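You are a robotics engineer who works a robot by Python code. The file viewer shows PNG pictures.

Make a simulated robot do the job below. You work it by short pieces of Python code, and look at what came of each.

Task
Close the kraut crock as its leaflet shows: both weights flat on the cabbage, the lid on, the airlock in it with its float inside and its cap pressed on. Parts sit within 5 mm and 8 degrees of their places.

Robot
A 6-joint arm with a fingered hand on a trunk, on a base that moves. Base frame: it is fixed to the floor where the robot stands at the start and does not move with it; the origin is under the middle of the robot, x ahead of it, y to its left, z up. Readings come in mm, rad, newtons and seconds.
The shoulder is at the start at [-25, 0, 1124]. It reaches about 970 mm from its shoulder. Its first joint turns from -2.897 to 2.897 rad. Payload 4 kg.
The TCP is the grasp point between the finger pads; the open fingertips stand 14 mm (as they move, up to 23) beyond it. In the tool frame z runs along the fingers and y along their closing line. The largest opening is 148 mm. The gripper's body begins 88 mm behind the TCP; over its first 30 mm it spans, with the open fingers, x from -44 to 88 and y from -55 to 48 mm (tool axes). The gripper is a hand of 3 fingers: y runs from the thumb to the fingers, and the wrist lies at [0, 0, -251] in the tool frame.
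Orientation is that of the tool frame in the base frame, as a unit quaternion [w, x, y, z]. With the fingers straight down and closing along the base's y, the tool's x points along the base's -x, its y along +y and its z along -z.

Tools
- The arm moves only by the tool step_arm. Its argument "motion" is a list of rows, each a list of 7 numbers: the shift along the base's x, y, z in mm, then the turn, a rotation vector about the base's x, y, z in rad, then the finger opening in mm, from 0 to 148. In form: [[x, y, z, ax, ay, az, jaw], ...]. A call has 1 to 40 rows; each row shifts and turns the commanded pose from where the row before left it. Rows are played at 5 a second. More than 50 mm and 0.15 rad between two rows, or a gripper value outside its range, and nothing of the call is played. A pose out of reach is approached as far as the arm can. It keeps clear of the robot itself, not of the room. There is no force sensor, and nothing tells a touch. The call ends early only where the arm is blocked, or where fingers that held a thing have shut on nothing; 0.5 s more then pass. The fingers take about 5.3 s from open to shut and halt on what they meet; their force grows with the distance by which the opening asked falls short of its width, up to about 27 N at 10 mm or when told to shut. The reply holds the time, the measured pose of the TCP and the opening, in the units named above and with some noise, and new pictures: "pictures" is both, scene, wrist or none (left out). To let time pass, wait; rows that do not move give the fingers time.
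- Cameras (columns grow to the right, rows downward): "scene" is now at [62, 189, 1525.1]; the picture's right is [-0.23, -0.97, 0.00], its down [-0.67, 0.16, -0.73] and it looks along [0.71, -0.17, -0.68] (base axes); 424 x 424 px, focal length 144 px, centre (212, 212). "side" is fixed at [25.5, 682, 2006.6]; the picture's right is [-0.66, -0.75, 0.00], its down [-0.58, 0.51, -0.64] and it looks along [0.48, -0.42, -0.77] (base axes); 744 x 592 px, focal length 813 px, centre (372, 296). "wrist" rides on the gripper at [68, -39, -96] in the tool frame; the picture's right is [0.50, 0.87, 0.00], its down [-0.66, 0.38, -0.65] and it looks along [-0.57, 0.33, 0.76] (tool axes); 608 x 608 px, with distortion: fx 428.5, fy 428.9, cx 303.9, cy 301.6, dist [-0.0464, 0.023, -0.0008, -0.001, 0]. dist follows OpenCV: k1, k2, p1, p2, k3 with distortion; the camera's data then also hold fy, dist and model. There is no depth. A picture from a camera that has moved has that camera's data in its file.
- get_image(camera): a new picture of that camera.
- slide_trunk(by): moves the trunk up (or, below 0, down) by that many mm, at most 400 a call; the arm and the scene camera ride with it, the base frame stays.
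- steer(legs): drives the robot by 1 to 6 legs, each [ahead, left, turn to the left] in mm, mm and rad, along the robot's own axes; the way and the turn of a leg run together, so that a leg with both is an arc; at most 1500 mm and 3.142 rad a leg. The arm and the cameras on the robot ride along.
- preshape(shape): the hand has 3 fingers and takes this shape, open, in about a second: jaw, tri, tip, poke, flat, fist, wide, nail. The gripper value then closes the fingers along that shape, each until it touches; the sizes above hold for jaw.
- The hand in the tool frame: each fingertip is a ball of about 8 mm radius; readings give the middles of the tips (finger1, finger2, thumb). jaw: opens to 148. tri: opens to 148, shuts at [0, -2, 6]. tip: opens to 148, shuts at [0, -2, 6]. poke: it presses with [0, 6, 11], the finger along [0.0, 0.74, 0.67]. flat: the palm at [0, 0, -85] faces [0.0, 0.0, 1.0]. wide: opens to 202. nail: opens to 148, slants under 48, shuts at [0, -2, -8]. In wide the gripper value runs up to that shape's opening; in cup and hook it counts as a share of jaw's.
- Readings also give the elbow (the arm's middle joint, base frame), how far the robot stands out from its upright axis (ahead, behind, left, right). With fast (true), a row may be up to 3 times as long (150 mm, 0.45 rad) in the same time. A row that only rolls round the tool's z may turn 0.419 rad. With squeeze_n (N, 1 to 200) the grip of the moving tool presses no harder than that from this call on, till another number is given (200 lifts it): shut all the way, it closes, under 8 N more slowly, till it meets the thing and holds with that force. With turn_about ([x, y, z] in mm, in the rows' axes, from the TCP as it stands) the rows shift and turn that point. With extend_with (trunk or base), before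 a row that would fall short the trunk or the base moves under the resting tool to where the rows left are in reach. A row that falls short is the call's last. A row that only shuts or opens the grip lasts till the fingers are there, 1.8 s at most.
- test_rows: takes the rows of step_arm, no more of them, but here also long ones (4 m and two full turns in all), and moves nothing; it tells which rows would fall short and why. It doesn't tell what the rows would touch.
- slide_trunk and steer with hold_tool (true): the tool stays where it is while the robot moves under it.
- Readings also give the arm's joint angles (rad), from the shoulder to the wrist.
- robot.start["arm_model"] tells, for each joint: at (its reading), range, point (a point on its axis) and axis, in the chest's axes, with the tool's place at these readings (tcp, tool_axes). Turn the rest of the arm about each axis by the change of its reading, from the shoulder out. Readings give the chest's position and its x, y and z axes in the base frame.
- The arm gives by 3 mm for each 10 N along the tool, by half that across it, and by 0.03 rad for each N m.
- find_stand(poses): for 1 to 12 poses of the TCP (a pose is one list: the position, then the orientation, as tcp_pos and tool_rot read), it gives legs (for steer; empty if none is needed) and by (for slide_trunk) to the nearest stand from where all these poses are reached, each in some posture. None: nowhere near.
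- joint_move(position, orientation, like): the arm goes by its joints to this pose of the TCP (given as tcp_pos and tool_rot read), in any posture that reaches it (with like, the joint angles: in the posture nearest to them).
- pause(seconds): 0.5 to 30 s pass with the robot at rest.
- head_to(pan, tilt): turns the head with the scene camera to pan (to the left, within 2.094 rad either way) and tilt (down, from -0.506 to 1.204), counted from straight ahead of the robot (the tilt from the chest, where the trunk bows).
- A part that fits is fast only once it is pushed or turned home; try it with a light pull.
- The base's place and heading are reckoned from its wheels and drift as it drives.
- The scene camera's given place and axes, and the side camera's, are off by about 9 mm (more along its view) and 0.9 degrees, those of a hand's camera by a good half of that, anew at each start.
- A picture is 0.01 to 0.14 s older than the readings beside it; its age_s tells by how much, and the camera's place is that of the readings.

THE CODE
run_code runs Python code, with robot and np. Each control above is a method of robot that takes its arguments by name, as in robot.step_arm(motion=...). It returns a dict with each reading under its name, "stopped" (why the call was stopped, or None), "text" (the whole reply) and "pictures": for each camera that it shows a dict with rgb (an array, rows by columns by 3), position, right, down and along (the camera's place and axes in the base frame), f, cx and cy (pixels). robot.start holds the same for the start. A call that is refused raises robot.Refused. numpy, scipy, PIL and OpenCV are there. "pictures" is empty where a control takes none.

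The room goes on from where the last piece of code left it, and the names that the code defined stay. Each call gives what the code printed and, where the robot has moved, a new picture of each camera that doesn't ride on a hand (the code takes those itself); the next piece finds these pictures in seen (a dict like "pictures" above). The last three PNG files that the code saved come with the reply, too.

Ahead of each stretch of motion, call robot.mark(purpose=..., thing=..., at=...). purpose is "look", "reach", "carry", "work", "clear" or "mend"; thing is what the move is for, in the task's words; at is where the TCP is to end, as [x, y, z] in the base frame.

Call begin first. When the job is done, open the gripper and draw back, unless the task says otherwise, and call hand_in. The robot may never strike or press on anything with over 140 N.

Request:
begin()

```text
The code runs in /workdir/runs/start0.
clock: 0.0
tcp_pos: [419.0, -95.6, 1164.1]
tool_rot: [-0.001, 0.0, 1.0, 0.001]
width: 147.7
shape: jaw
fingertips: [[71.1, 41.2, 6.2], [-70.8, 41.4, 6.2], [0.1, -81.9, 5.8]]
joint angles: [0.236, 0.073, 0.0, 1.674, 0.033, 1.265, -1.813]
elbow: [87.8, -13.8, 1483.8]
trunk travel left (down, up): [-273.0, 43.0]
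robot x, y, heading: [0.4, 4.3, 0.002]
stands out: [502.0, 279.0, 351.0, 260.0]
chest position: [-54.8, -0.1, 1126.9]
chest axes: [[0.991, 0.0, -0.1339], [0.0, 1.0, 0.0], [0.1339, 0.0, 0.991]]
head pan, tilt: [-0.23, 0.754]
at 0 s; pictures: scene, side
```

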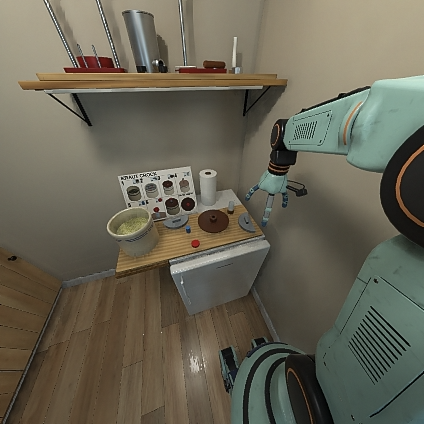

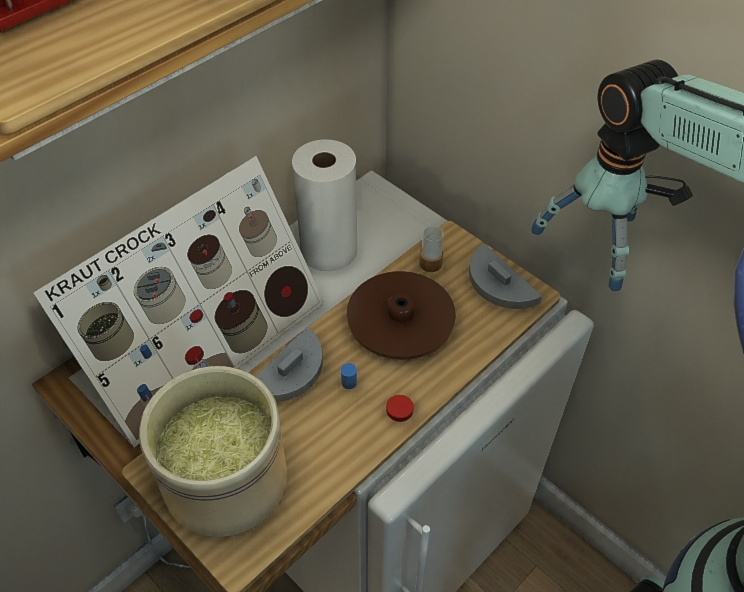

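```python
import numpy as np, cv2, json
from PIL import Image
print({k:v for k,v in robot.start.items() if k not in ('pictures','text')})
P0={}
for c in ['scene','side','wrist']:
    r=robot.get_image(camera=c)
    p=r['pictures'][c]; P0[c]=p
    print(c,{k:v for k,v in p.items() if k!='rgb'})
def crop(p,box,s,name):
    im=Image.fromarray(p['rgb'] if isinstance(p,dict) else p).crop(box)
    im=im.resize((int(im.width*s),int(im.height*s)),Image.BICUBIC); im.save(name)
crop(P0['side'],(20,140,340,460),3.4,'a.png')
crop(P0['side'],(320,200,570,440),4.4,'b.png')
Image.fromarray(P0['wrist']['rgb']).save('c.png')
```

```text
{'stopped': None, 'clock': 0.0, 'tcp_pos': [419.0, -95.6, 1164.1], 'tool_rot': [-0.001, 0.0, 1.0, 0.001], 'width': 147.7, 'shape': 'jaw', 'fingertips': [[71.1, 41.2, 6.2], [-70.8, 41.4, 6.2], [0.1, -81.9, 5.8]], 'joint angles': [0.236, 0.073, 0.0, 1.674, 0.033, 1.265, -1.813], 'elbow': [87.8, -13.8, 1483.8], 'trunk travel left (down, up)': [-273.0, 43.0], 'robot x, y, heading': [0.4, 4.3, 0.002], 'stands out': [502.0, 279.0, 351.0, 260.0], 'chest position': [-54.8, -0.1, 1126.9], 'chest axes': [[0.991, 0.0, -0.1339], [0.0, 1.0, 0.0], [0.1339, 0.0, 0.991]], 'head pan, tilt': [-0.23, 0.754], 'arm_model': {'at': [0.2351, 0.07313, 0.0, 1.67307, 0.03264, 1.26467, -1.81357], 'range': [[-2.86234, 2.86234], [-1.46608, 2.05949], [0.0, 0.0], [0.03491, 2.56563], [-2.86234, 2.86234], [-2.00713, 2.00713], [-3.00197, 3.00197]], 'point': [[30.0, 0.0, -167.5], [30.0, 0.0, 0.0], [38.0, -1.9, 112.0], [93.5, -15.2, 370.6], [205.8, -42.1, 388.8], [430.8, -96.0, 347.7], [440.2, -96.0, 278.4]], 'axis': [[0.0, 0.0, -1.0], [0.233, 0.9725, 0.0], [0.0, 0.0, 0.0], [0.233, 0.9725, 0.0], [0.9576, -0.2294, -0.1745], [0.2384, 0.9706, 0.0321], [0.1341, -0.0002, -0.991]], 'slides': [False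, False, False, False, False, False, False], 'tcp': [464.5, -96.1, 99.3], 'tool_axes': [[-0.991, 0.0002, -0.1341], [0.0002, 1.0, -0.0001], [0.1341, -0.0002, -0.991]]}}
scene {'position': array([  62. ,  189. , 1525.1]), 'right': array([-0.2283, -0.9736,  0.    ]), 'down': array([-0.6664,  0.1563, -0.729 ]), 'along': array([ 0.7098, -0.1665, -0.6845]), 'f': 144.0, 'cx': 212.0, 'cy': 212.0, 'age_s': 0.021}
side {'position': array([  25.5,  682. , 2006.6]), 'right': array([-0.657 , -0.7539,  0.    ]), 'down': array([-0.5815,  0.5068, -0.6365]), 'along': array([ 0.4798, -0.4182, -0.7713]), 'f': 813.3, 'cx': 372.0, 'cy': 296.0, 'age_s': 0.042}
wrist {'position': array([ 350.6, -136.5, 1260.1]), 'right': array([-0.4997,  0.8662, -0.0014]), 'down': array([0.6549, 0.3789, 0.6539]), 'along': array([ 0.5669,  0.3258, -0.7566]), 'f': 428.5, 'cx': 303.9, 'cy': 301.6, 'fy': 428.9, 'dist': array([-0.0464,  0.023 , -0.0008, -0.001 ,  0.    ]), 'model': 'radial', 'age_s': 0.023}
at 0 s; pictures: a.png, b.png, c.png
```

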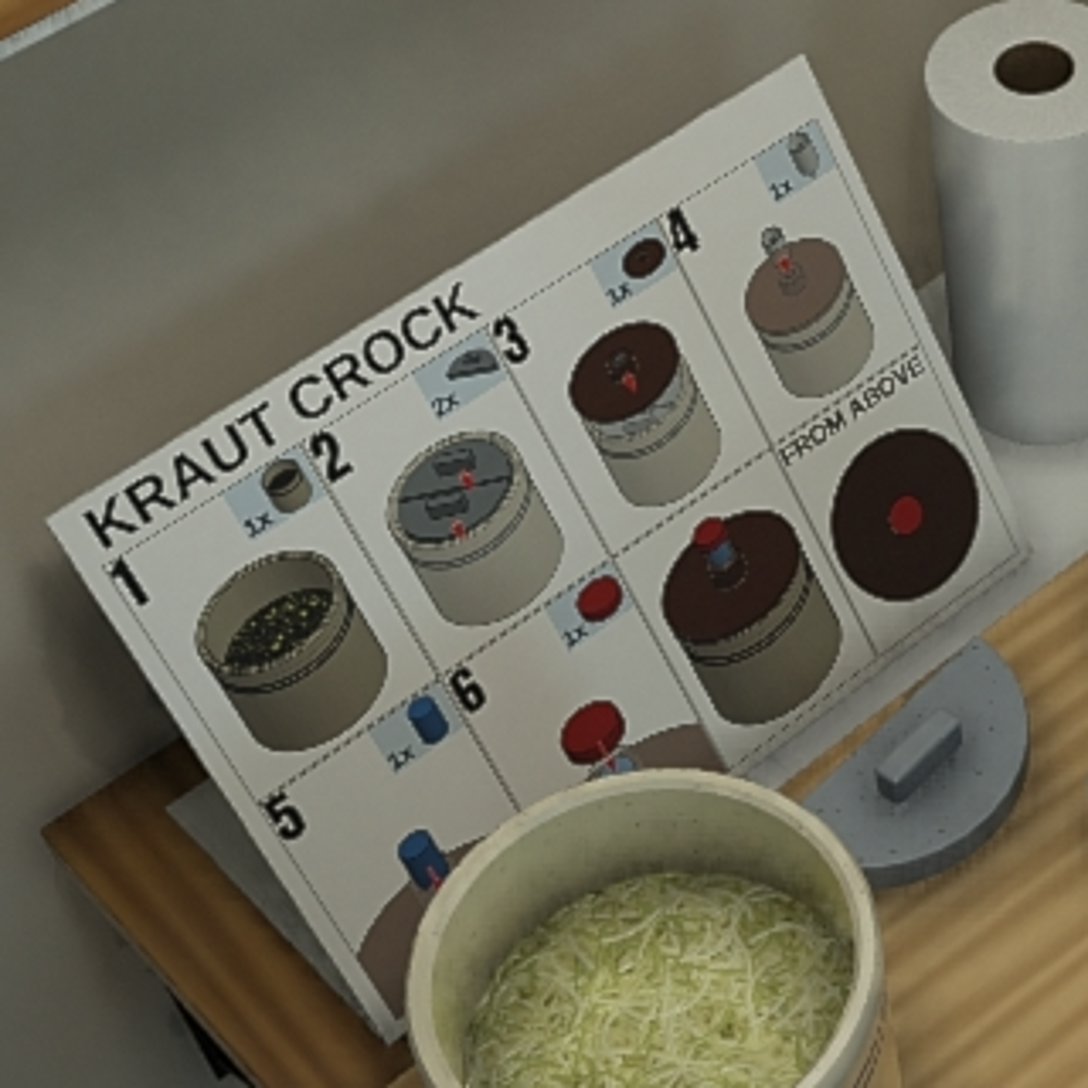

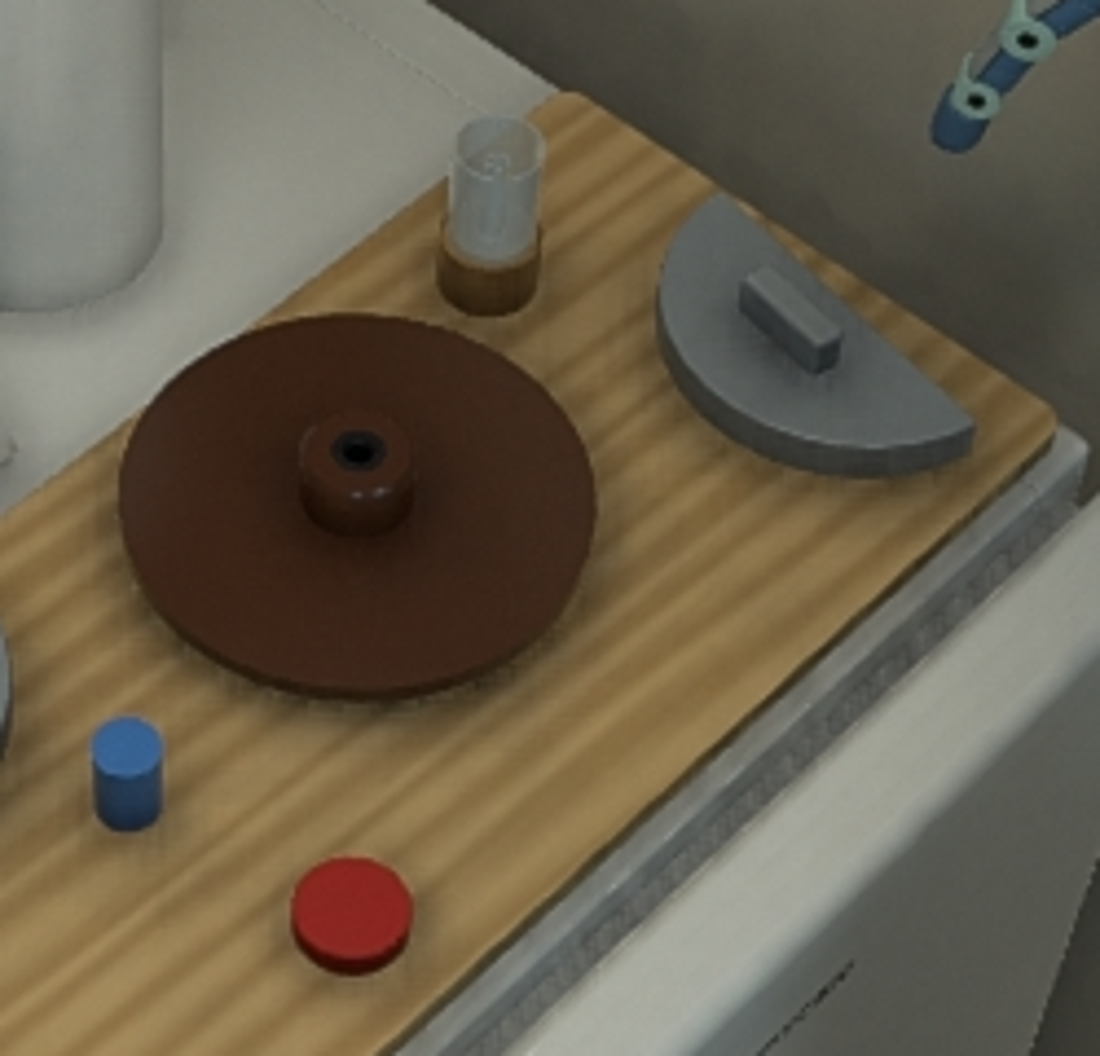

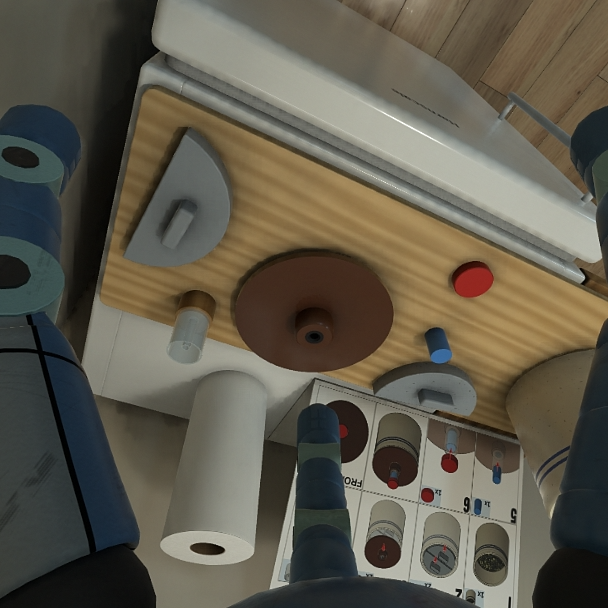

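```python
from scipy.spatial.transform import Rotation as Rot
from scipy.optimize import least_squares
def grab(c,n=6):
    ps=[robot.get_image(camera=c)['pictures'][c] for i in range(n)]
    p=dict(ps[-1]); p['rgb']=np.mean([q['rgb'].astype(float) for q in ps],0).round().astype(np.uint8)
    for k in ['position','right','down','along']:
        p[k]=np.mean([q[k] for q in ps],0)
    return p
def KD(p):
    K=np.array([[p['f'],0,p['cx']],[0,p.get('fy',p['f']),p['cy']],[0,0,1.]])
    return K,np.array(p.get('dist',np.zeros(5)),float)
def Rc(p):
    R=np.array([p['right'],p['down'],p['along']],float)
    u,s,v=np.linalg.svd(R); return u@v
def ray(p,uv):
    K,D=KD(p)
    uv=np.array(uv,float).reshape(-1,1,2)
    x=cv2.undistortPoints(uv,K,D).reshape(-1,2)
    d=np.c_[x,np.ones(len(x))]@Rc(p)
    d/=np.linalg.norm(d,axis=1)[:,None]
    return d if len(d)>1 else d[0]
def proj(p,X):
    K,D=KD(p); X=np.array(X,float).reshape(-1,3)
    Xc=(X-p['position'])@Rc(p).T
    uv,_=cv2.projectPoints(Xc,np.zeros(3),np.zeros(3),K,D)
    uv=uv.reshape(-1,2)
    return uv if len(uv)>1 else uv[0]
def onz(p,uv,z):
    d=ray(p,uv); o=np.array(p['position'])
    if d.ndim==1: return o+d*(z-o[2])/d[2]
    return o+d*((z-o[2])/d[:,2])[:,None]
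def tri(obs):
    A=np.zeros((3,3));b=np.zeros(3);L=[]
    for p,uv in obs:
        d=ray(p,uv);M=np.eye(3)-np.outer(d,d);A+=M;b+=M@p['position'];L.append((M,p['position']))
    X=np.linalg.solve(A,b)
    return X.round(1),[round(float(np.linalg.norm(M@(X-o))),1) for M,o in L]
def zoom(p,box,s,name,gain=1.0,step=10,pts=None,curves=None):
    a=p['rgb'] if isinstance(p,dict) else p
    x0,y0,x1,y1=box
    # pixel centre (u,v) -> ((u-x0+.5)*s-.5)
    im=cv2.resize(a[y0:y1,x0:x1],None,fx=s,fy=s,interpolation=cv2.INTER_CUBIC)
    im=np.clip(im.astype(float)*gain,0,255).astype(np.uint8).copy()
    f=lambda u,v:(int(round((u-x0+.5)*s)),int(round((v-y0+.5)*s)))
    for u in range((x0//step+1)*step,x1,step):
        X,_=f(u,0); cv2.line(im,(X,0),(X,8),(255,255,0),1)
        if (u//step)%2==0: cv2.putText(im,str(u),(X-14,22),0,0.42,(255,255,0),1,cv2.LINE_AA)
    for v in range((y0//step+1)*step,y1,step):
        _,Y=f(0,v); cv2.line(im,(0,Y),(8,Y),(255,255,0),1)
        if (v//step)%2==0: cv2.putText(im,str(v),(10,Y+5),0,0.42,(255,255,0),1,cv2.LINE_AA)
    for q in (pts if pts is not None else []):
        cv2.drawMarker(im,f(*q),(0,255,0),cv2.MARKER_CROSS,11,1)
    for cv in (curves or []):
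        for q in cv: cv2.circle(im,f(*q),1,(0,255,255),-1)
    Image.fromarray(im).save(name)
S0=grab('side',8);W0=grab('wrist',8);C0=grab('scene',8)
zoom(W0,(100,110,420,400),3.5,'a.png',1.3)
zoom(W0,(350,240,608,608),3,'b.png',1.3)
zoom(C0,(95,155,285,285),6,'c.png',1.2)
```

```text
at 0 s; pictures: a.png, b.png, c.png
```

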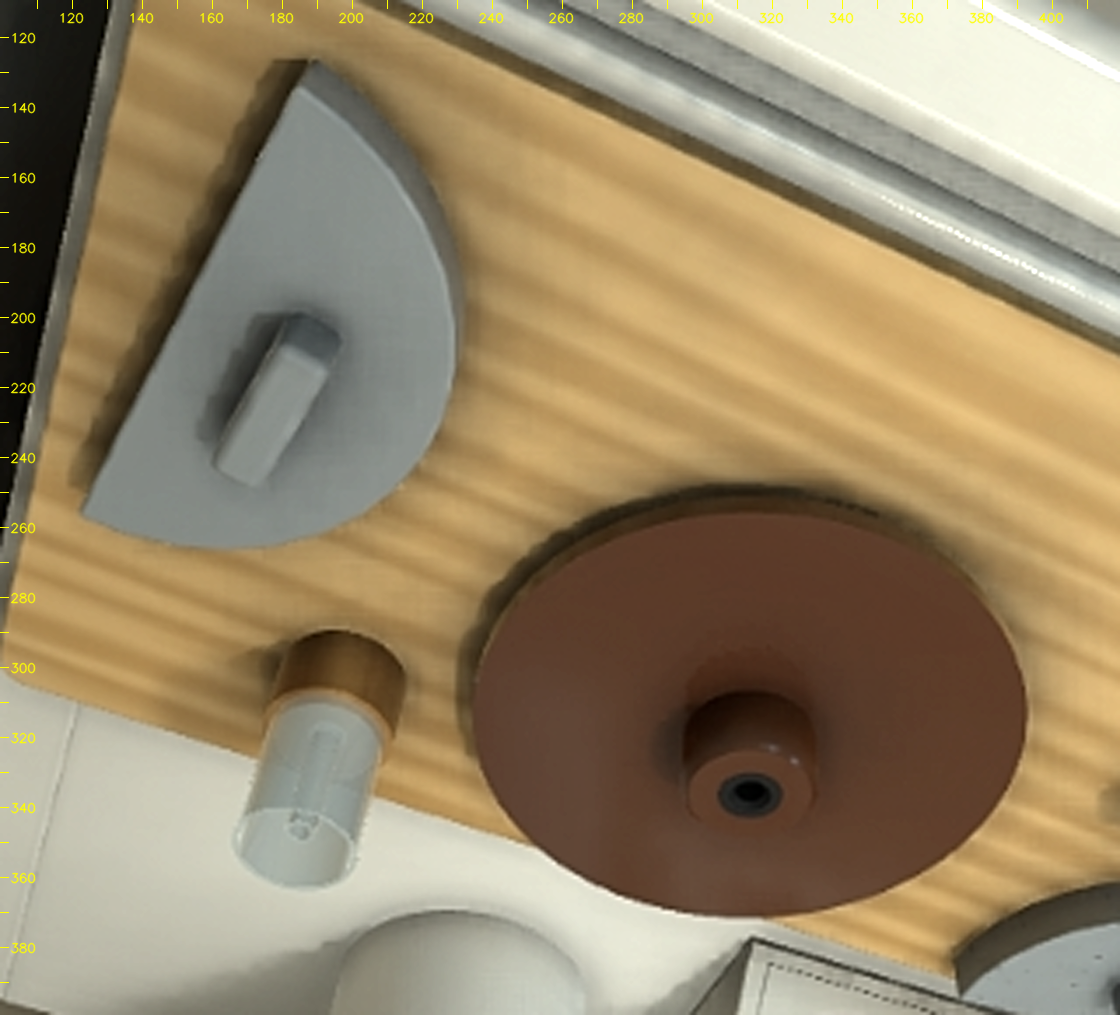

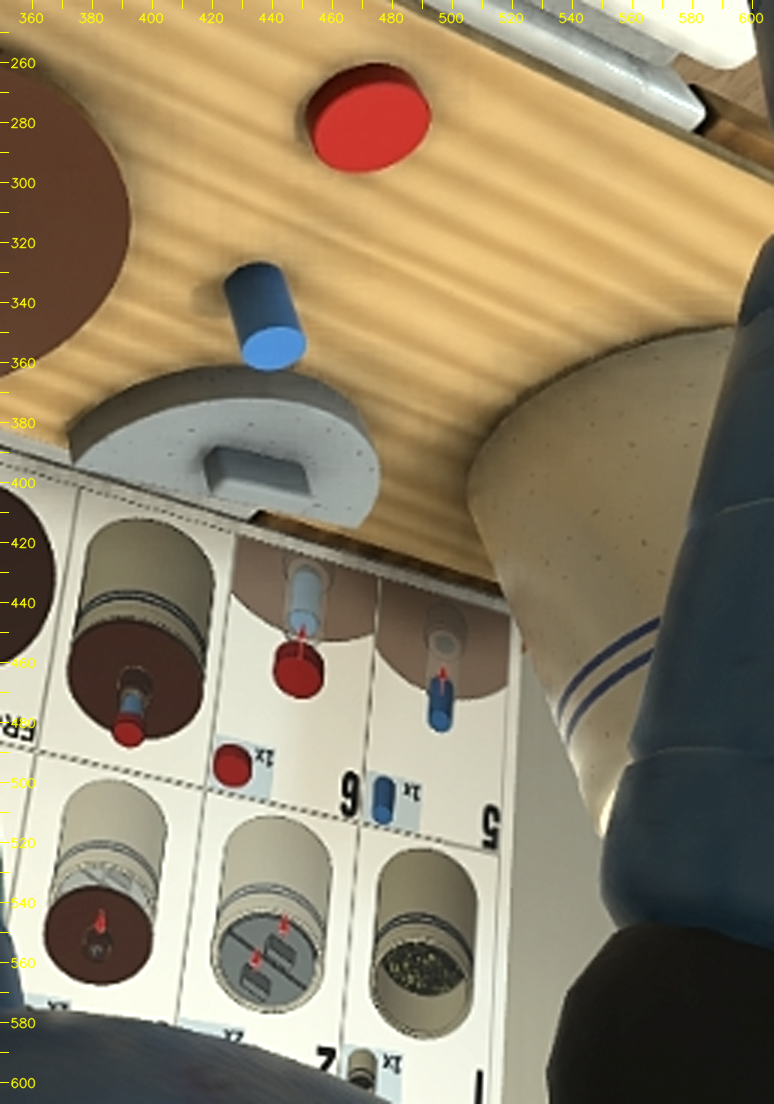

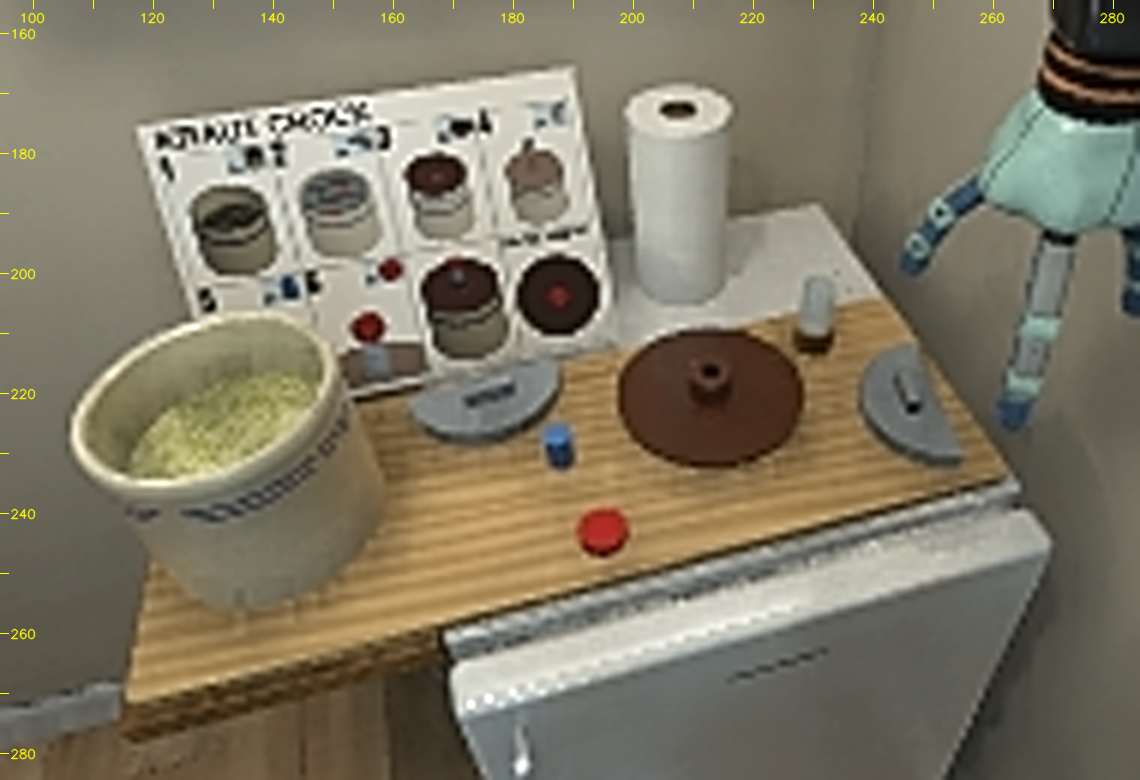

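```python
zoom(S0,(335,215,555,370),5.5,'a.png',1.4)
zoom(S0,(235,315,425,435),6.5,'b.png',1.4)
zoom(S0,(115,350,305,550),5.5,'c.png',1.4)
```

```text
at 0 s; pictures: a.png, b.png, c.png
```

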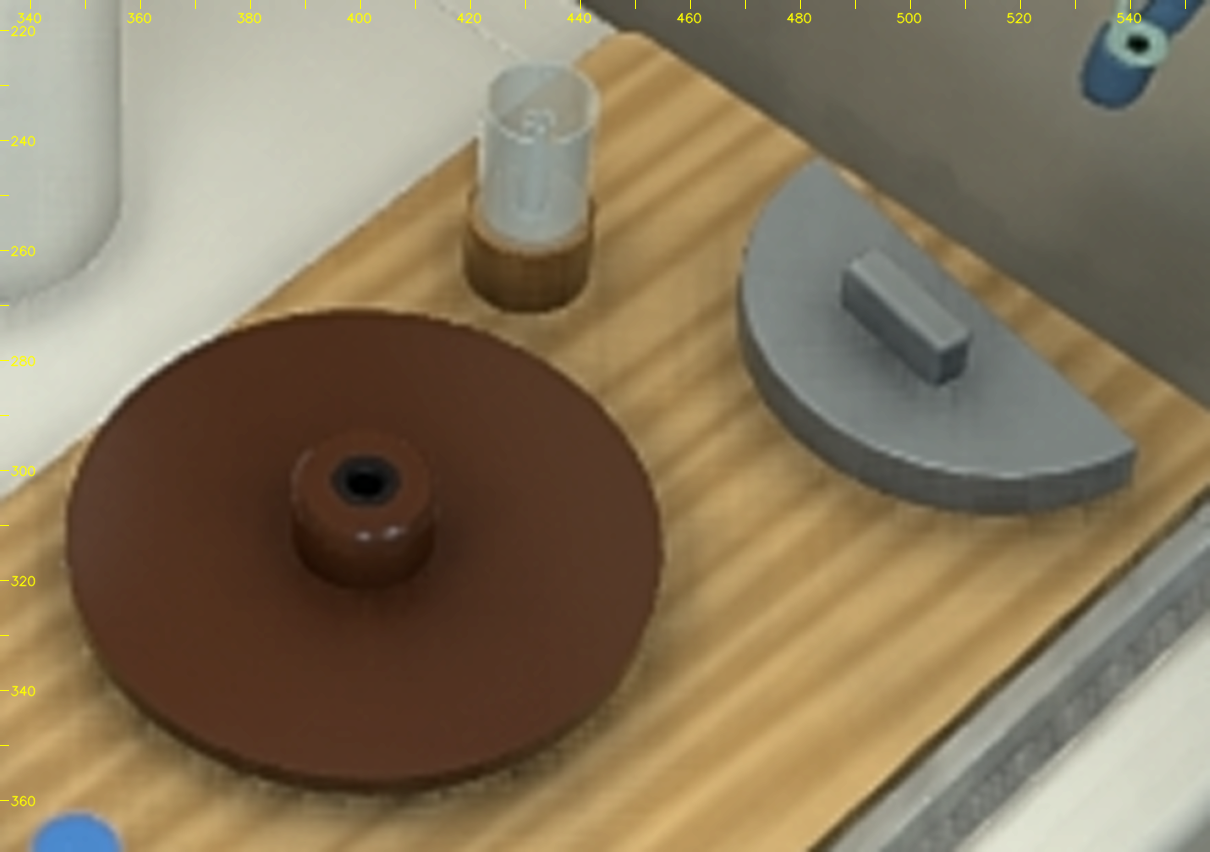

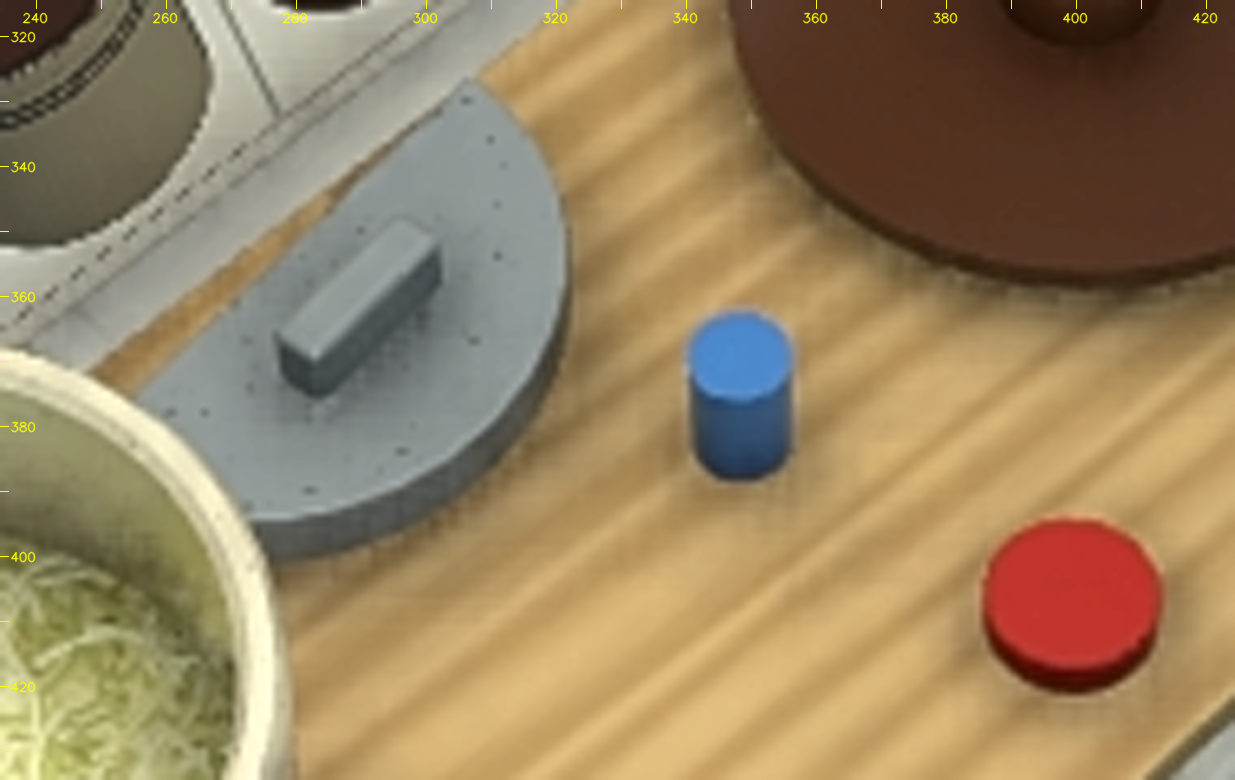

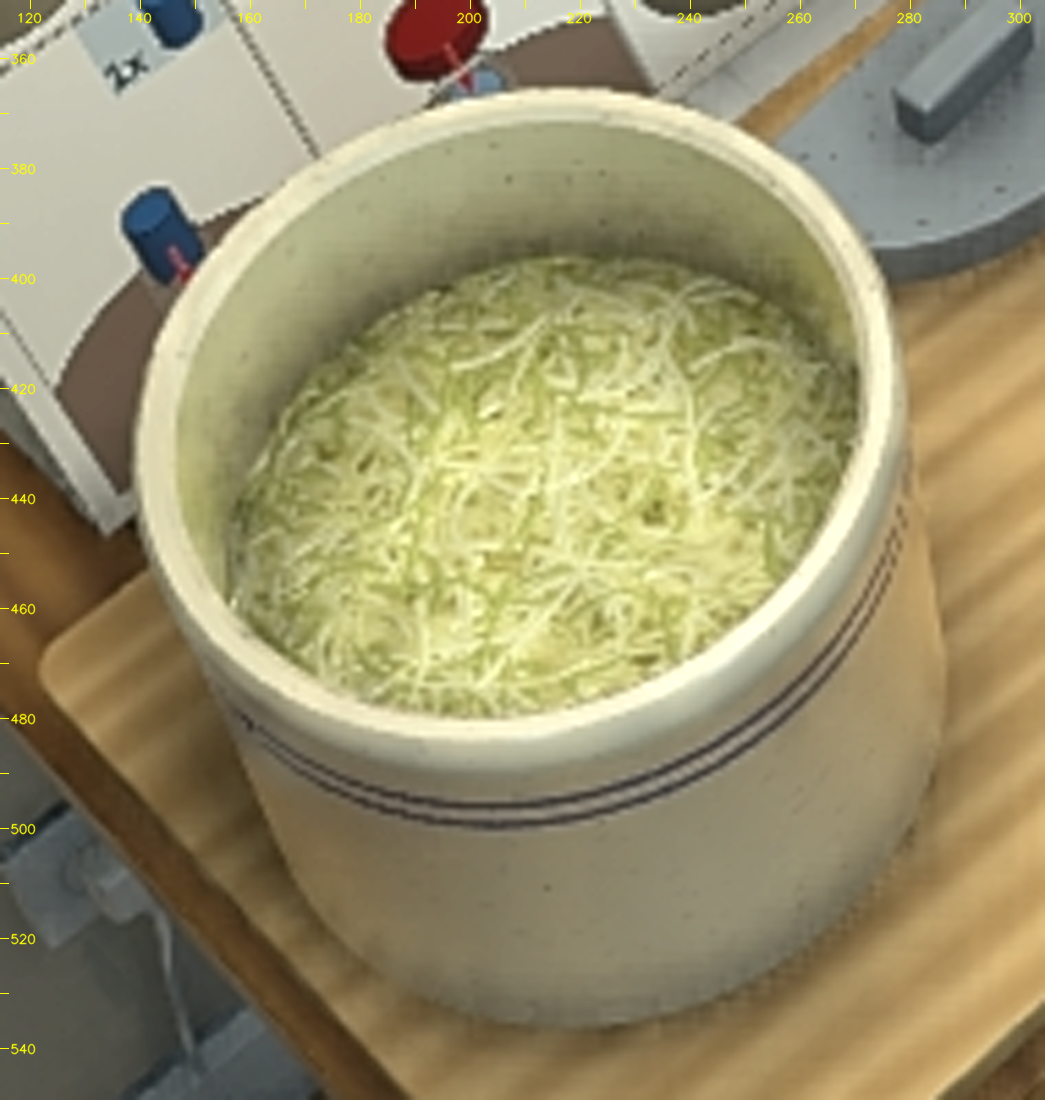

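```python
def Z(box,s): return lambda X,Y:(box[0]+X/s-.5,box[1]+Y/s-.5)
sa=Z((335,215),5.5);sb=Z((235,315),6.5);sc=Z((115,350),5.5);wa=Z((100,110),3.5);wb=Z((350,240),3);cc=Z((95,155),6)
sl=Z((20,140),3.4)
F={'hole':dict(S=sa(366,481),W=wa(750,793),C=cc(711,371)),
'airtop':dict(S=sa(543,100),W=wa(296,846),C=cc(818,285)),
'A_far':dict(S=sa(819,158),W=wa(82,513),C=cc(915,343)),
'A_near':dict(S=sa(1136,450),W=wa(298,86),C=cc(963,453)),
'A_nearb':dict(S=sa(1133,482),W=wa(316,60)),
'A_h':dict(S=sa(907,300),W=wa(271,416),C=cc(908,387)),
'float':dict(S=sb(740,355),W=wb(273,348),C=cc(557,433)),
'cap':dict(S=sb(1072,593),W=wb(372,126),C=cc(603,528)),
'B_r':dict(S=sb(468,76),W=wb(74,463),C=cc(558,362)),
'B_h':dict(S=sb(358,288),W=wb(262,489),C=cc(488,391)),
'leaf_br':dict(S=sl(1031,558),W=wa(752,938),C=cc(617,345)),
'leaf_tl':dict(S=sl(46,518),C=cc(137,126)),
'leaf_tr':dict(S=sl(803,54),C=cc(574,66)),
'roll':dict(S=sl(1034,67),W=(207,548),C=cc(678,109)),
}
cams=dict(S=S0,W=W0,C=C0)
for k,v in F.items():
    print(k,tri([(cams[c],v[c]) for c in v]), tri([(cams[c],v[c]) for c in v if c!='C']) if 'W' in v else '')
```

```text
hole (array([663. ,  50.4, 905.5]), [6.6, 6.1, 9.0]) (array([665. ,  55.5, 901.7]), [3.8, 3.8])
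airtop (array([723.5, -80.6, 943. ]), [5.4, 6.5, 9.1]) (array([726.4, -77.1, 937.7]), [3.2, 3.2])
A_far (array([ 681.4, -180. ,  879.6]), [7.3, 5.9, 11.3]) (array([ 686.2, -176.3,  873.5]), [2.7, 2.7])
A_near (array([ 522.8, -163.7,  881.4]), [7.5, 4.6, 9.2]) (array([ 526.2, -161.9,  872.2]), [3.4, 3.4])
A_nearb (array([ 523.5, -161. ,  858.6]), [3.6, 3.6]) (array([ 523.5, -161. ,  858.6]), [3.6, 3.6])
A_h (array([ 605.5, -139.1,  898.7]), [6.6, 5.0, 8.7]) (array([ 608.9, -135.8,  894.5]), [3.5, 3.5])
float (array([618. , 209.4, 901.3]), [5.8, 6.4, 7.7]) (array([618.1, 214.4, 898.6]), [4.2, 4.2])
cap (array([521.4, 181.7, 875.1]), [6.8, 6.3, 7.1]) (array([521.6, 186.5, 872.8]), [5.0, 5.0])
B_r (array([742.4, 199.3, 880.6]), [7.3, 6.6, 8.3]) (array([743.8, 204.6, 880.3]), [5.1, 5.1])
B_h (array([694.8, 271. , 900.6]), [6.9, 6.5, 7.4]) (array([695.6, 276. , 900.6]), [5.2, 5.2])
leaf_br (array([790. , 129.2, 844.9]), [5.0, 5.1, 7.0]) (array([791.3, 133.4, 843.4]), [3.2, 3.2])
leaf_tl (array([ 918.7,  554. , 1105.1]), [4.5, 4.5]) 
leaf_tr (array([ 956. ,  129.1, 1100.9]), [7.2, 7.2]) 
roll (array([ 888.7,   33.9, 1074.7]), [5.1, 6.5, 10.1]) (array([ 890.8,   39. , 1071.8]), [2.2, 2.2])
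at 0 s; pictures: none, as the robot has not moved
```

```python
zoom(C0,(100,220,424,424),3.6,'a.png',1.6,step=20)
zoom(C0,(0,0,424,200),2.8,'b.png',1.3,step=20)
zoom(S0,(0,0,744,592),1.7,'c.png',1.5,step=20)
inner=[sc(*q) for q in [(565,122),(400,155),(270,245),(190,370),(177,440),(200,550),(270,650),(380,706),(470,717),(600,700),(730,635),(825,520),(861,400),(845,290),(780,195),(680,137)]]
for z in [990,1010,1030]:
    X=onz(S0,inner,z)
    r=least_squares(lambda c:np.linalg.norm(X[:,:2]-c[:2],axis=1)-c[2],[600,400,80]);print(z,r.x,np.abs(r.fun).max())
print(tri([(S0,sc(519,415)),(C0,cc(210,400))]))
bot=[sc(*q) for q in [(300,920),(380,980),(470,1015),(570,1027),(700,1008),(820,940),(900,850),(940,740)]]
X=onz(S0,bot,860);r=least_squares(lambda c:np.linalg.norm(X[:,:2]-c[:2],axis=1)-c[2],[600,400,80]);print(r.x,r.fun)
bot=[wb(*q) for q in [(469,480),(485,435),(530,392),(590,358),(660,336),(730,326)]]
X=onz(W0,bot,860);r=least_squares(lambda c:np.linalg.norm(X[:,:2]-c[:2],axis=1)-c[2],[600,400,80]);print(r.x,r.fun)
```

```text
990 [632.76978148 462.04984209  89.05468123] 1.1971781773537629
1010 [620.82270728 466.37701419  87.30267097] 1.1736255865034053
1030 [608.87563308 470.70418629  85.55066072] 1.1500729965316339
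(array([ 617.2,  469.2, 1015.2]), [1.3, 1.3])
[617.73602089 469.77036091  98.48211208] [ 1.43784015 -0.62042796 -1.29743374 -0.95550396  0.91454625  1.04260032
  0.73753552 -1.25915659]
[602.21144704 471.92496889  90.50838122] [-0.32508078  0.47593987  0.07625253  0.03476029 -0.73056663  0.46869471]
at 0 s; pictures: a.png, b.png, c.png
```

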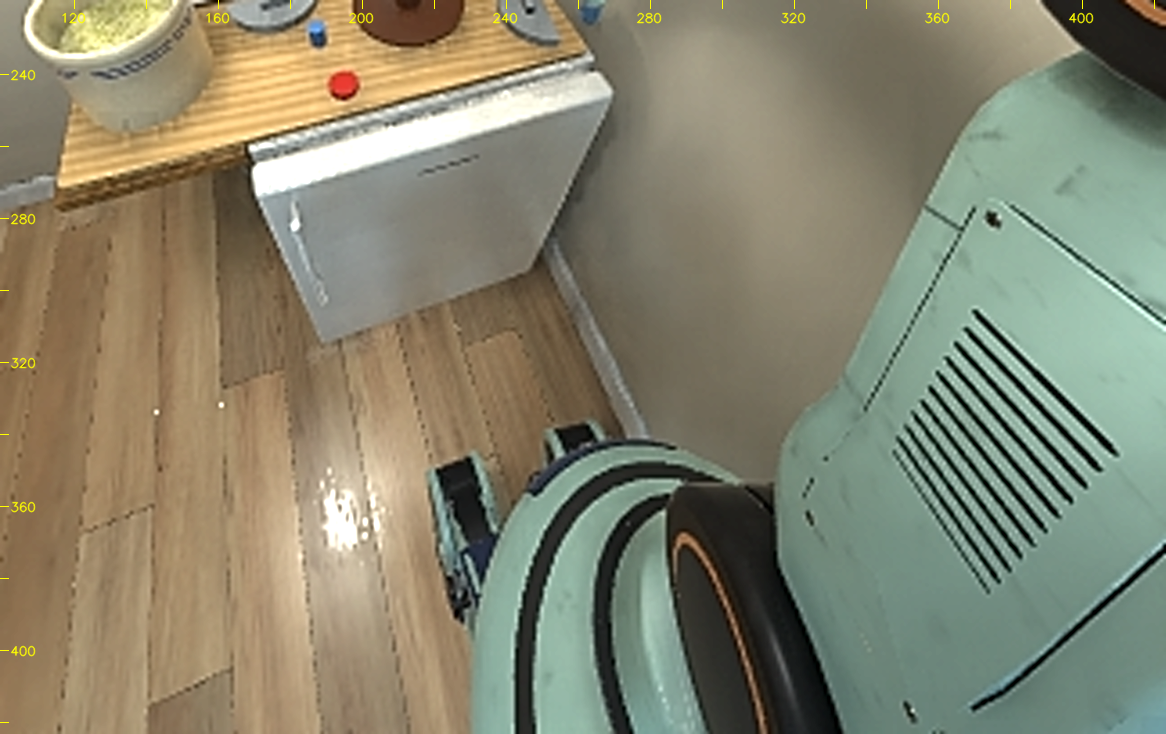

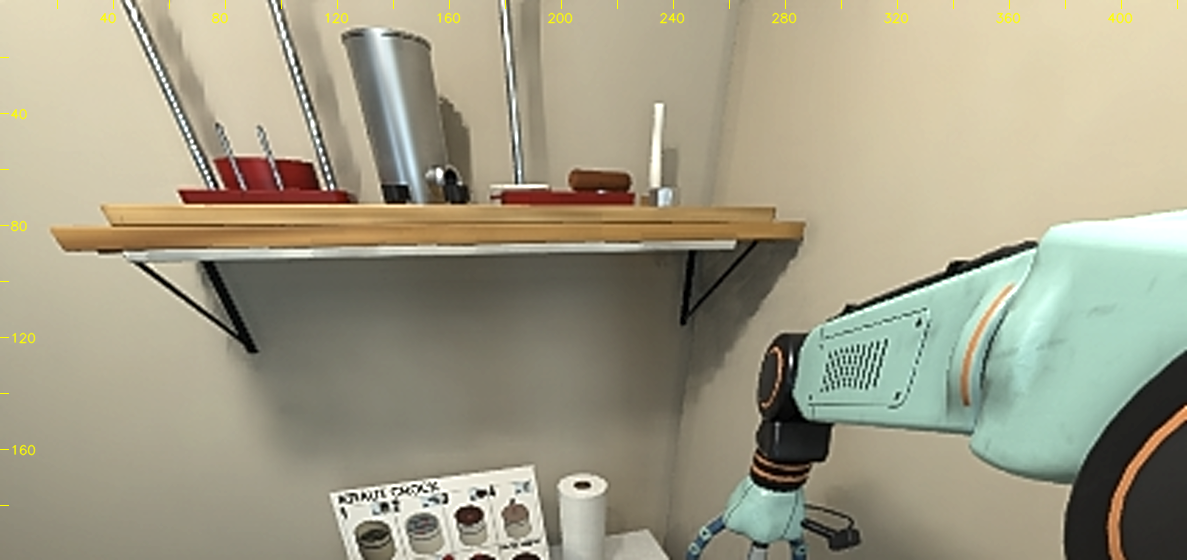

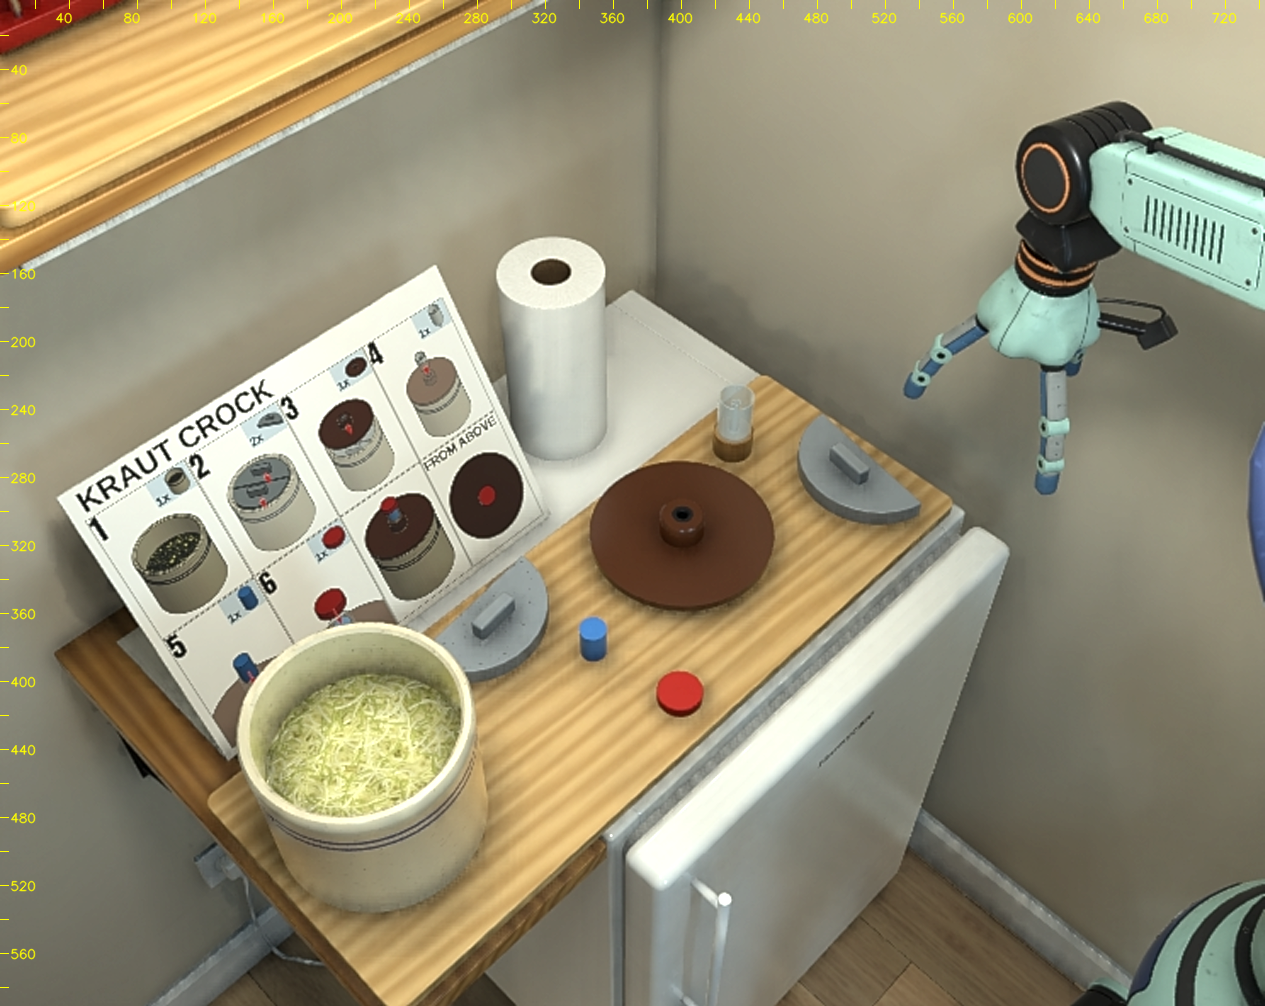

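```python
ca=Z((100,220),3.6);cb=Z((0,0),2.8);sf=Z((0,0),1.7)
print('handle top',tri([(S0,sf(725,900)),(C0,ca(294,223))]))
print('door tl',tri([(S0,sf(657,887)),(C0,ca(268,195))]))
print('door tr',tri([(S0,sf(1008,550)),(C0,ca(611,92))]))
print('door br',tri([(S0,sf(898,875)),(C0,ca(530,270))]))
print('wall base',onz(C0,ca(545,262),0),onz(C0,ca(620,430),0),onz(S0,sf(910,850),0),onz(S0,sf(1100,985),0))
print('wheel',onz(C0,ca(450,460),150),onz(C0,ca(570,425),150),onz(C0,ca(450,460),300))
print('base', [onz(C0,ca(590,440),z).round() for z in (300,500,700)],[onz(S0,sf(1150,940),z).round() for z in (300,500,700)])
# shelf front lower edge: intersect planes
def plane(p,a,b):
    n=np.cross(ray(p,a),ray(p,b));n/=np.linalg.norm(n);return n,n@p['position']
n1,d1=plane(S0,sf(0,268),sf(520,0));n2,d2=plane(C0,cb(66,251),cb(803,238))
for y in (-200,100,500):
    print('shelf',np.linalg.solve([n1,n2,[0,1,0]],[d1,d2,y]))
def Q(R):
    q=Rot.from_matrix(R).as_quat();return [float(q[3]),float(q[0]),float(q[1]),float(q[2])]
R0=np.diag([-1.,1,-1])
def RY(a): return Rot.from_euler('z',a,degrees=True).as_matrix()@R0
poses=[[606,-137,885]+Q(RY(0)),[725,-78,920]+Q(RY(0)),[725,-78,1050]+Q(RY(0)),[650,470,1170]+Q(RY(0)),[695,273,885]+Q(RY(90)),[521,185,870]+Q(RY(0))]
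print(robot.find_stand(poses=poses)['text'])
```

```text
handle top (array([368.6, 271.7, 796.7]), [0.9, 0.9])
door tl (array([422.7, 306.5, 783.1]), [0.2, 0.2])
door tr (array([ 464.6, -257.8,  782.9]), [4.2, 4.2])
door br (array([ 466.2, -270.9,  -99.4]), [1.9, 1.9])
wall base [ 448.68156349 -289.49143652    0.        ] [  93.71062028 -307.972262      0.        ] [ 462.82310326 -271.70392792    0.        ] [ 138.17776024 -321.39339446    0.        ]
wheel [126.17471177  84.40463641 150.        ] [ 120.37871086 -165.23680167  150.        ] [119.17434324  95.81420992 300.        ]
base [array([  88., -152.,  300.]), array([ 83., -96., 500.]), array([ 79., -41., 700.])] [array([ 115., -266.,  300.]), array([ 104., -155.,  500.]), array([ 94., -44., 700.])]
shelf [ 750.07083865 -200.         1501.99216614]
shelf [ 729.62212734  100.         1501.21071227]
shelf [ 702.35717893  500.         1500.16877379]
legs: None
by: None
at 0 s; pictures: scene, side
```

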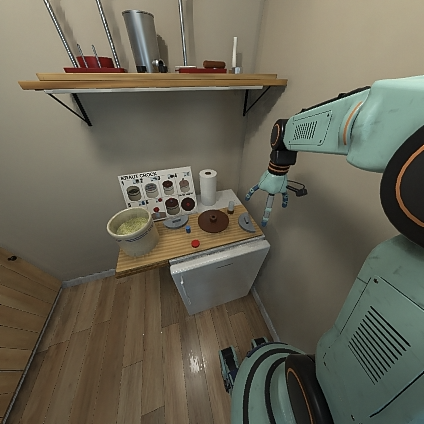

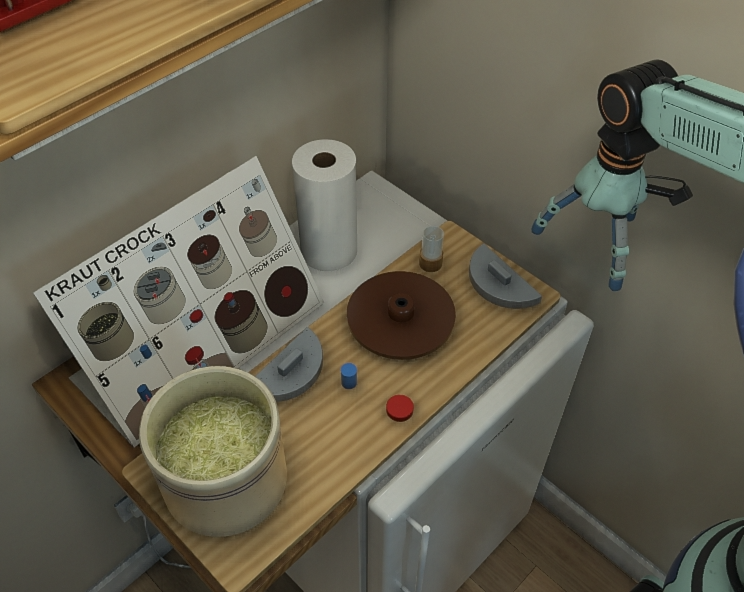

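```python
for idx in [(0,),(1,),(2,),(3,),(4,),(5,),(0,3),(1,3),(3,4),(0,1,4,5)]:
    print(idx,robot.find_stand(poses=[poses[i] for i in idx])['text'].replace('\n',' '))
for pz in [[617,469,1130],[617,469,1080],[617,469,1000]]:
    print(pz,robot.find_stand(poses=[poses[1],pz+Q(RY(0))])['text'].replace('\n',' '))
print(robot.test_rows(motion=[[200,500,0,0,0,0,100]])['text'])
for X in [(260,0,0),(200,0,0),(150,0,0),(200,200,0),(0,351,0),(0,260,0),(0,-260,0)]: print(X,proj(C0,X),proj(S0,X))
```

```text
(0,) legs: [[75.0, 0.0, 0.0]] by: 0.0
(1,) legs: [[75.0, 0.0, 0.0]] by: 0.0
(2,) legs: [[75.0, 0.0, 0.0], [0.0, 0.0, 1.571]] by: 0.0
(3,) legs: [[225.0, 600.0, 0.0]] by: 0.0
(4,) legs: [[300.0, 600.0, 0.0]] by: 0.0
(5,) legs: [] by: 0.0
(0, 3) legs: [[75.0, 300.0, 0.0], [0.0, 0.0, 1.047]] by: 0.0
(1, 3) legs: None by: None
(3, 4) legs: [[300.0, 600.0, 0.0]] by: 0.0
(0, 1, 4, 5) legs: [[75.0, 75.0, 0.0], [0.0, 0.0, 0.524]] by: 0.0
[617, 469, 1130] legs: None by: None
[617, 469, 1080] legs: [[75.0, 75.0, 0.0], [0.0, 0.0, -1.571]] by: 0.0
[617, 469, 1000] legs: [[75.0, 75.0, 0.0], [0.0, 0.0, -1.571]] by: 0.0
would fall short: row 1 (row 1: the arm is stretched; short by 124.0 mm and 0.0 rad; no clear posture reaches the last pose from here; it does with the base 200.0 mm ahead and 0.0 to the left; with extend_with the robot looks for a place from which the rows are in reach)
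fingertips at the last pose, as now bent (base frame): [[548.0, 445.0, 1158.0], [690.0, 445.0, 1158.0], [619.0, 322.0, 1158.0]]
(260, 0, 0) [228.4366537  324.55057551] [522.52376298 628.43115075]
(200, 0, 0) [230.71458685 333.54287016] [541.51264973 648.22896968]
(150, 0, 0) [232.74311846 341.55063541] [557.77800417 665.18723302]
(200, 200, 0) [206.66586855 341.04045787] [482.3478585  709.27004594]
(0, 351, 0) [190.75014331 386.42059716] [501.37269788 842.23663837]
(0, 260, 0) [203.98761288 381.67395308] [531.08848231 808.18650173]
(0, -260, 0) [272.47115763 357.11737069] [678.40601487 639.38119473]
at 0 s; pictures: scene, side
```

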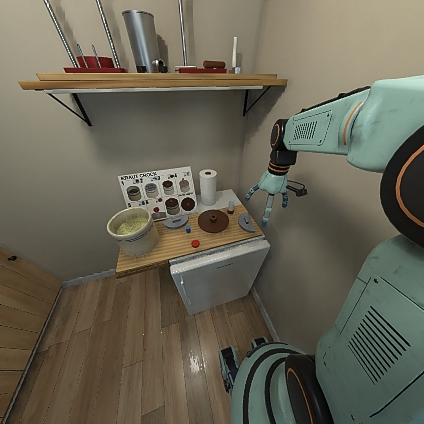

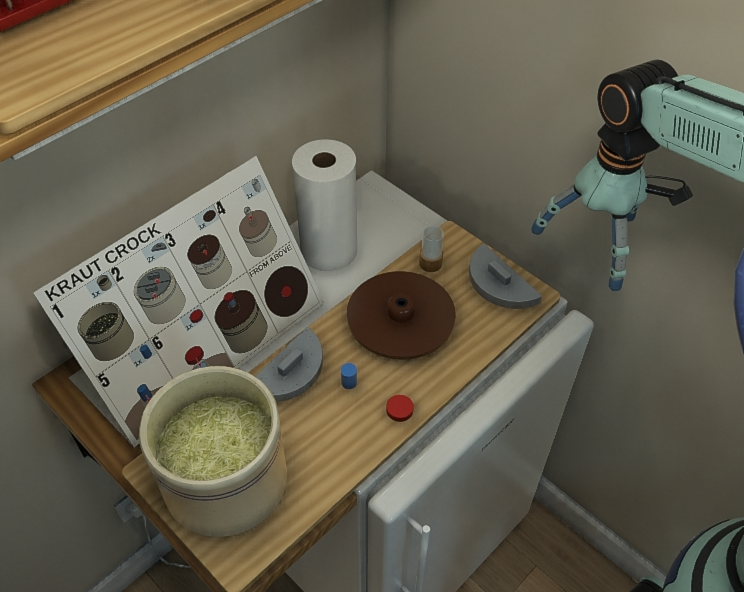

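```python
def test_seq(seq,off,p0,a0):
    rows=[];p=np.array(p0,float);a=a0
    for x,y,z,ps in seq:
        q=np.array([x-off[0],y-off[1],z]);rows.append(list(q-p)+[0,0,np.radians(ps-a),60]);p=q;a=ps
    return robot.test_rows(motion=rows)['text']
p0=robot.start['tcp_pos']
for off in [(160,190)]:
    print(test_seq([(606,-137,1000,-5),(606,-137,880,-5),(606,-100,1100,-5),(655,472,1100,-85),(655,472,975,-85),(655,472,1080,-85),(695,273,1080,-80),(695,273,880,-80),(695,273,1080,-80),(585,470,1080,-85),(585,470,975,-85)],off,p0,0))
    for ps in (-85,-170,-30):
        print(test_seq([(725,-78,1000,ps),(725,-78,915,ps),(725,-78,1030,ps),(617,470,1170,ps),(617,470,1080,ps),(617,470,1170,ps),(521,185,1000,ps),(521,185,868,ps)],off,p0,0))
```

```text
every row is in reach
fingertips at the last pose, as now bent (base frame): [[460.0, 354.0, 969.0], [472.0, 212.0, 969.0], [343.0, 272.0, 969.0]]
every row is in reach
fingertips at the last pose, as now bent (base frame): [[396.0, 69.0, 862.0], [408.0, -73.0, 862.0], [279.0, -13.0, 862.0]]
every row is in reach
fingertips at the last pose, as now bent (base frame): [[438.0, -34.0, 862.0], [298.0, -58.0, 862.0], [347.0, 75.0, 862.0]]
every row is in reach
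fingertips at the last pose, as now bent (base frame): [[320.0, 66.0, 862.0], [443.0, -5.0, 862.0], [320.0, -76.0, 862.0]]
at 0 s; pictures: scene, side
```

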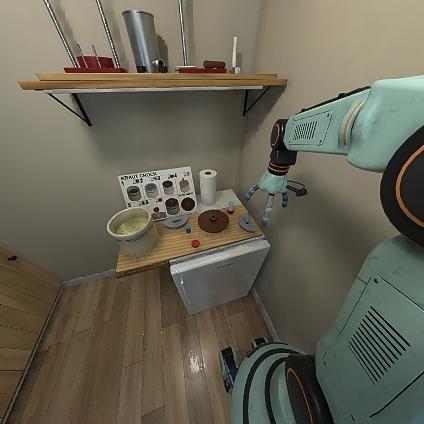

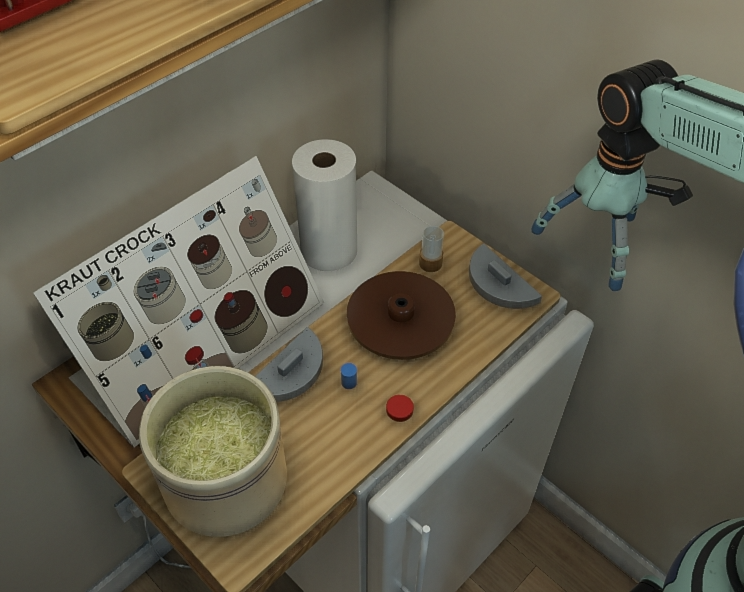

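```python
robot.mark(purpose='reach',thing='first weight',at=[579,94,1164])
r=robot.steer(legs=[[160,190,0]])
print(r['text'])
W1=grab('wrist',8);S1=grab('side',8);C1=grab('scene',8)
print({k:v for k,v in W1.items() if k!='rgb'})
zoom(W1,(0,0,608,608),1.8,'a.png',1.3,step=20)
```

```text
clock: 8.1
tcp_pos: [554.6, 60.0, 1164.6]
tool_rot: [0.0, -0.001, 1.0, 0.0]
width: 147.7
shape: jaw
fingertips: [[71.1, 41.2, 6.2], [-70.8, 41.4, 6.2], [0.1, -81.9, 5.8]]
joint angles: [0.236, 0.073, 0.0, 1.674, 0.031, 1.265, -1.813]
elbow: [222.5, 138.6, 1485.0]
trunk travel left (down, up): [-273.0, 43.0]
robot x, y, heading: [135.5, 155.5, 0.002]
stands out: [502.0, 279.0, 351.0, 260.0]
chest position: [82.2, 154.9, 1127.7]
chest axes: [[0.991, 0.0031, -0.134], [-0.0031, 1.0, -0.0002], [0.134, 0.0006, 0.991]]
head pan, tilt: [-0.23, 0.754]
stopped in leg 1: the robot was blocked; the commanded pose is now the measured one
{'position': array([ 487.2,   21.5, 1260.5]), 'right': array([-0.5015,  0.8651, -0.002 ]), 'down': array([0.6544, 0.3809, 0.6532]), 'along': array([ 0.5659,  0.3262, -0.7572]), 'f': 428.5, 'cx': 303.9, 'cy': 301.6, 'fy': 428.9, 'dist': array([-0.0464,  0.023 , -0.0008, -0.001 ,  0.    ]), 'model': 'radial', 'age_s': 0.026}
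at 8 s; pictures: scene, side, a.png
```

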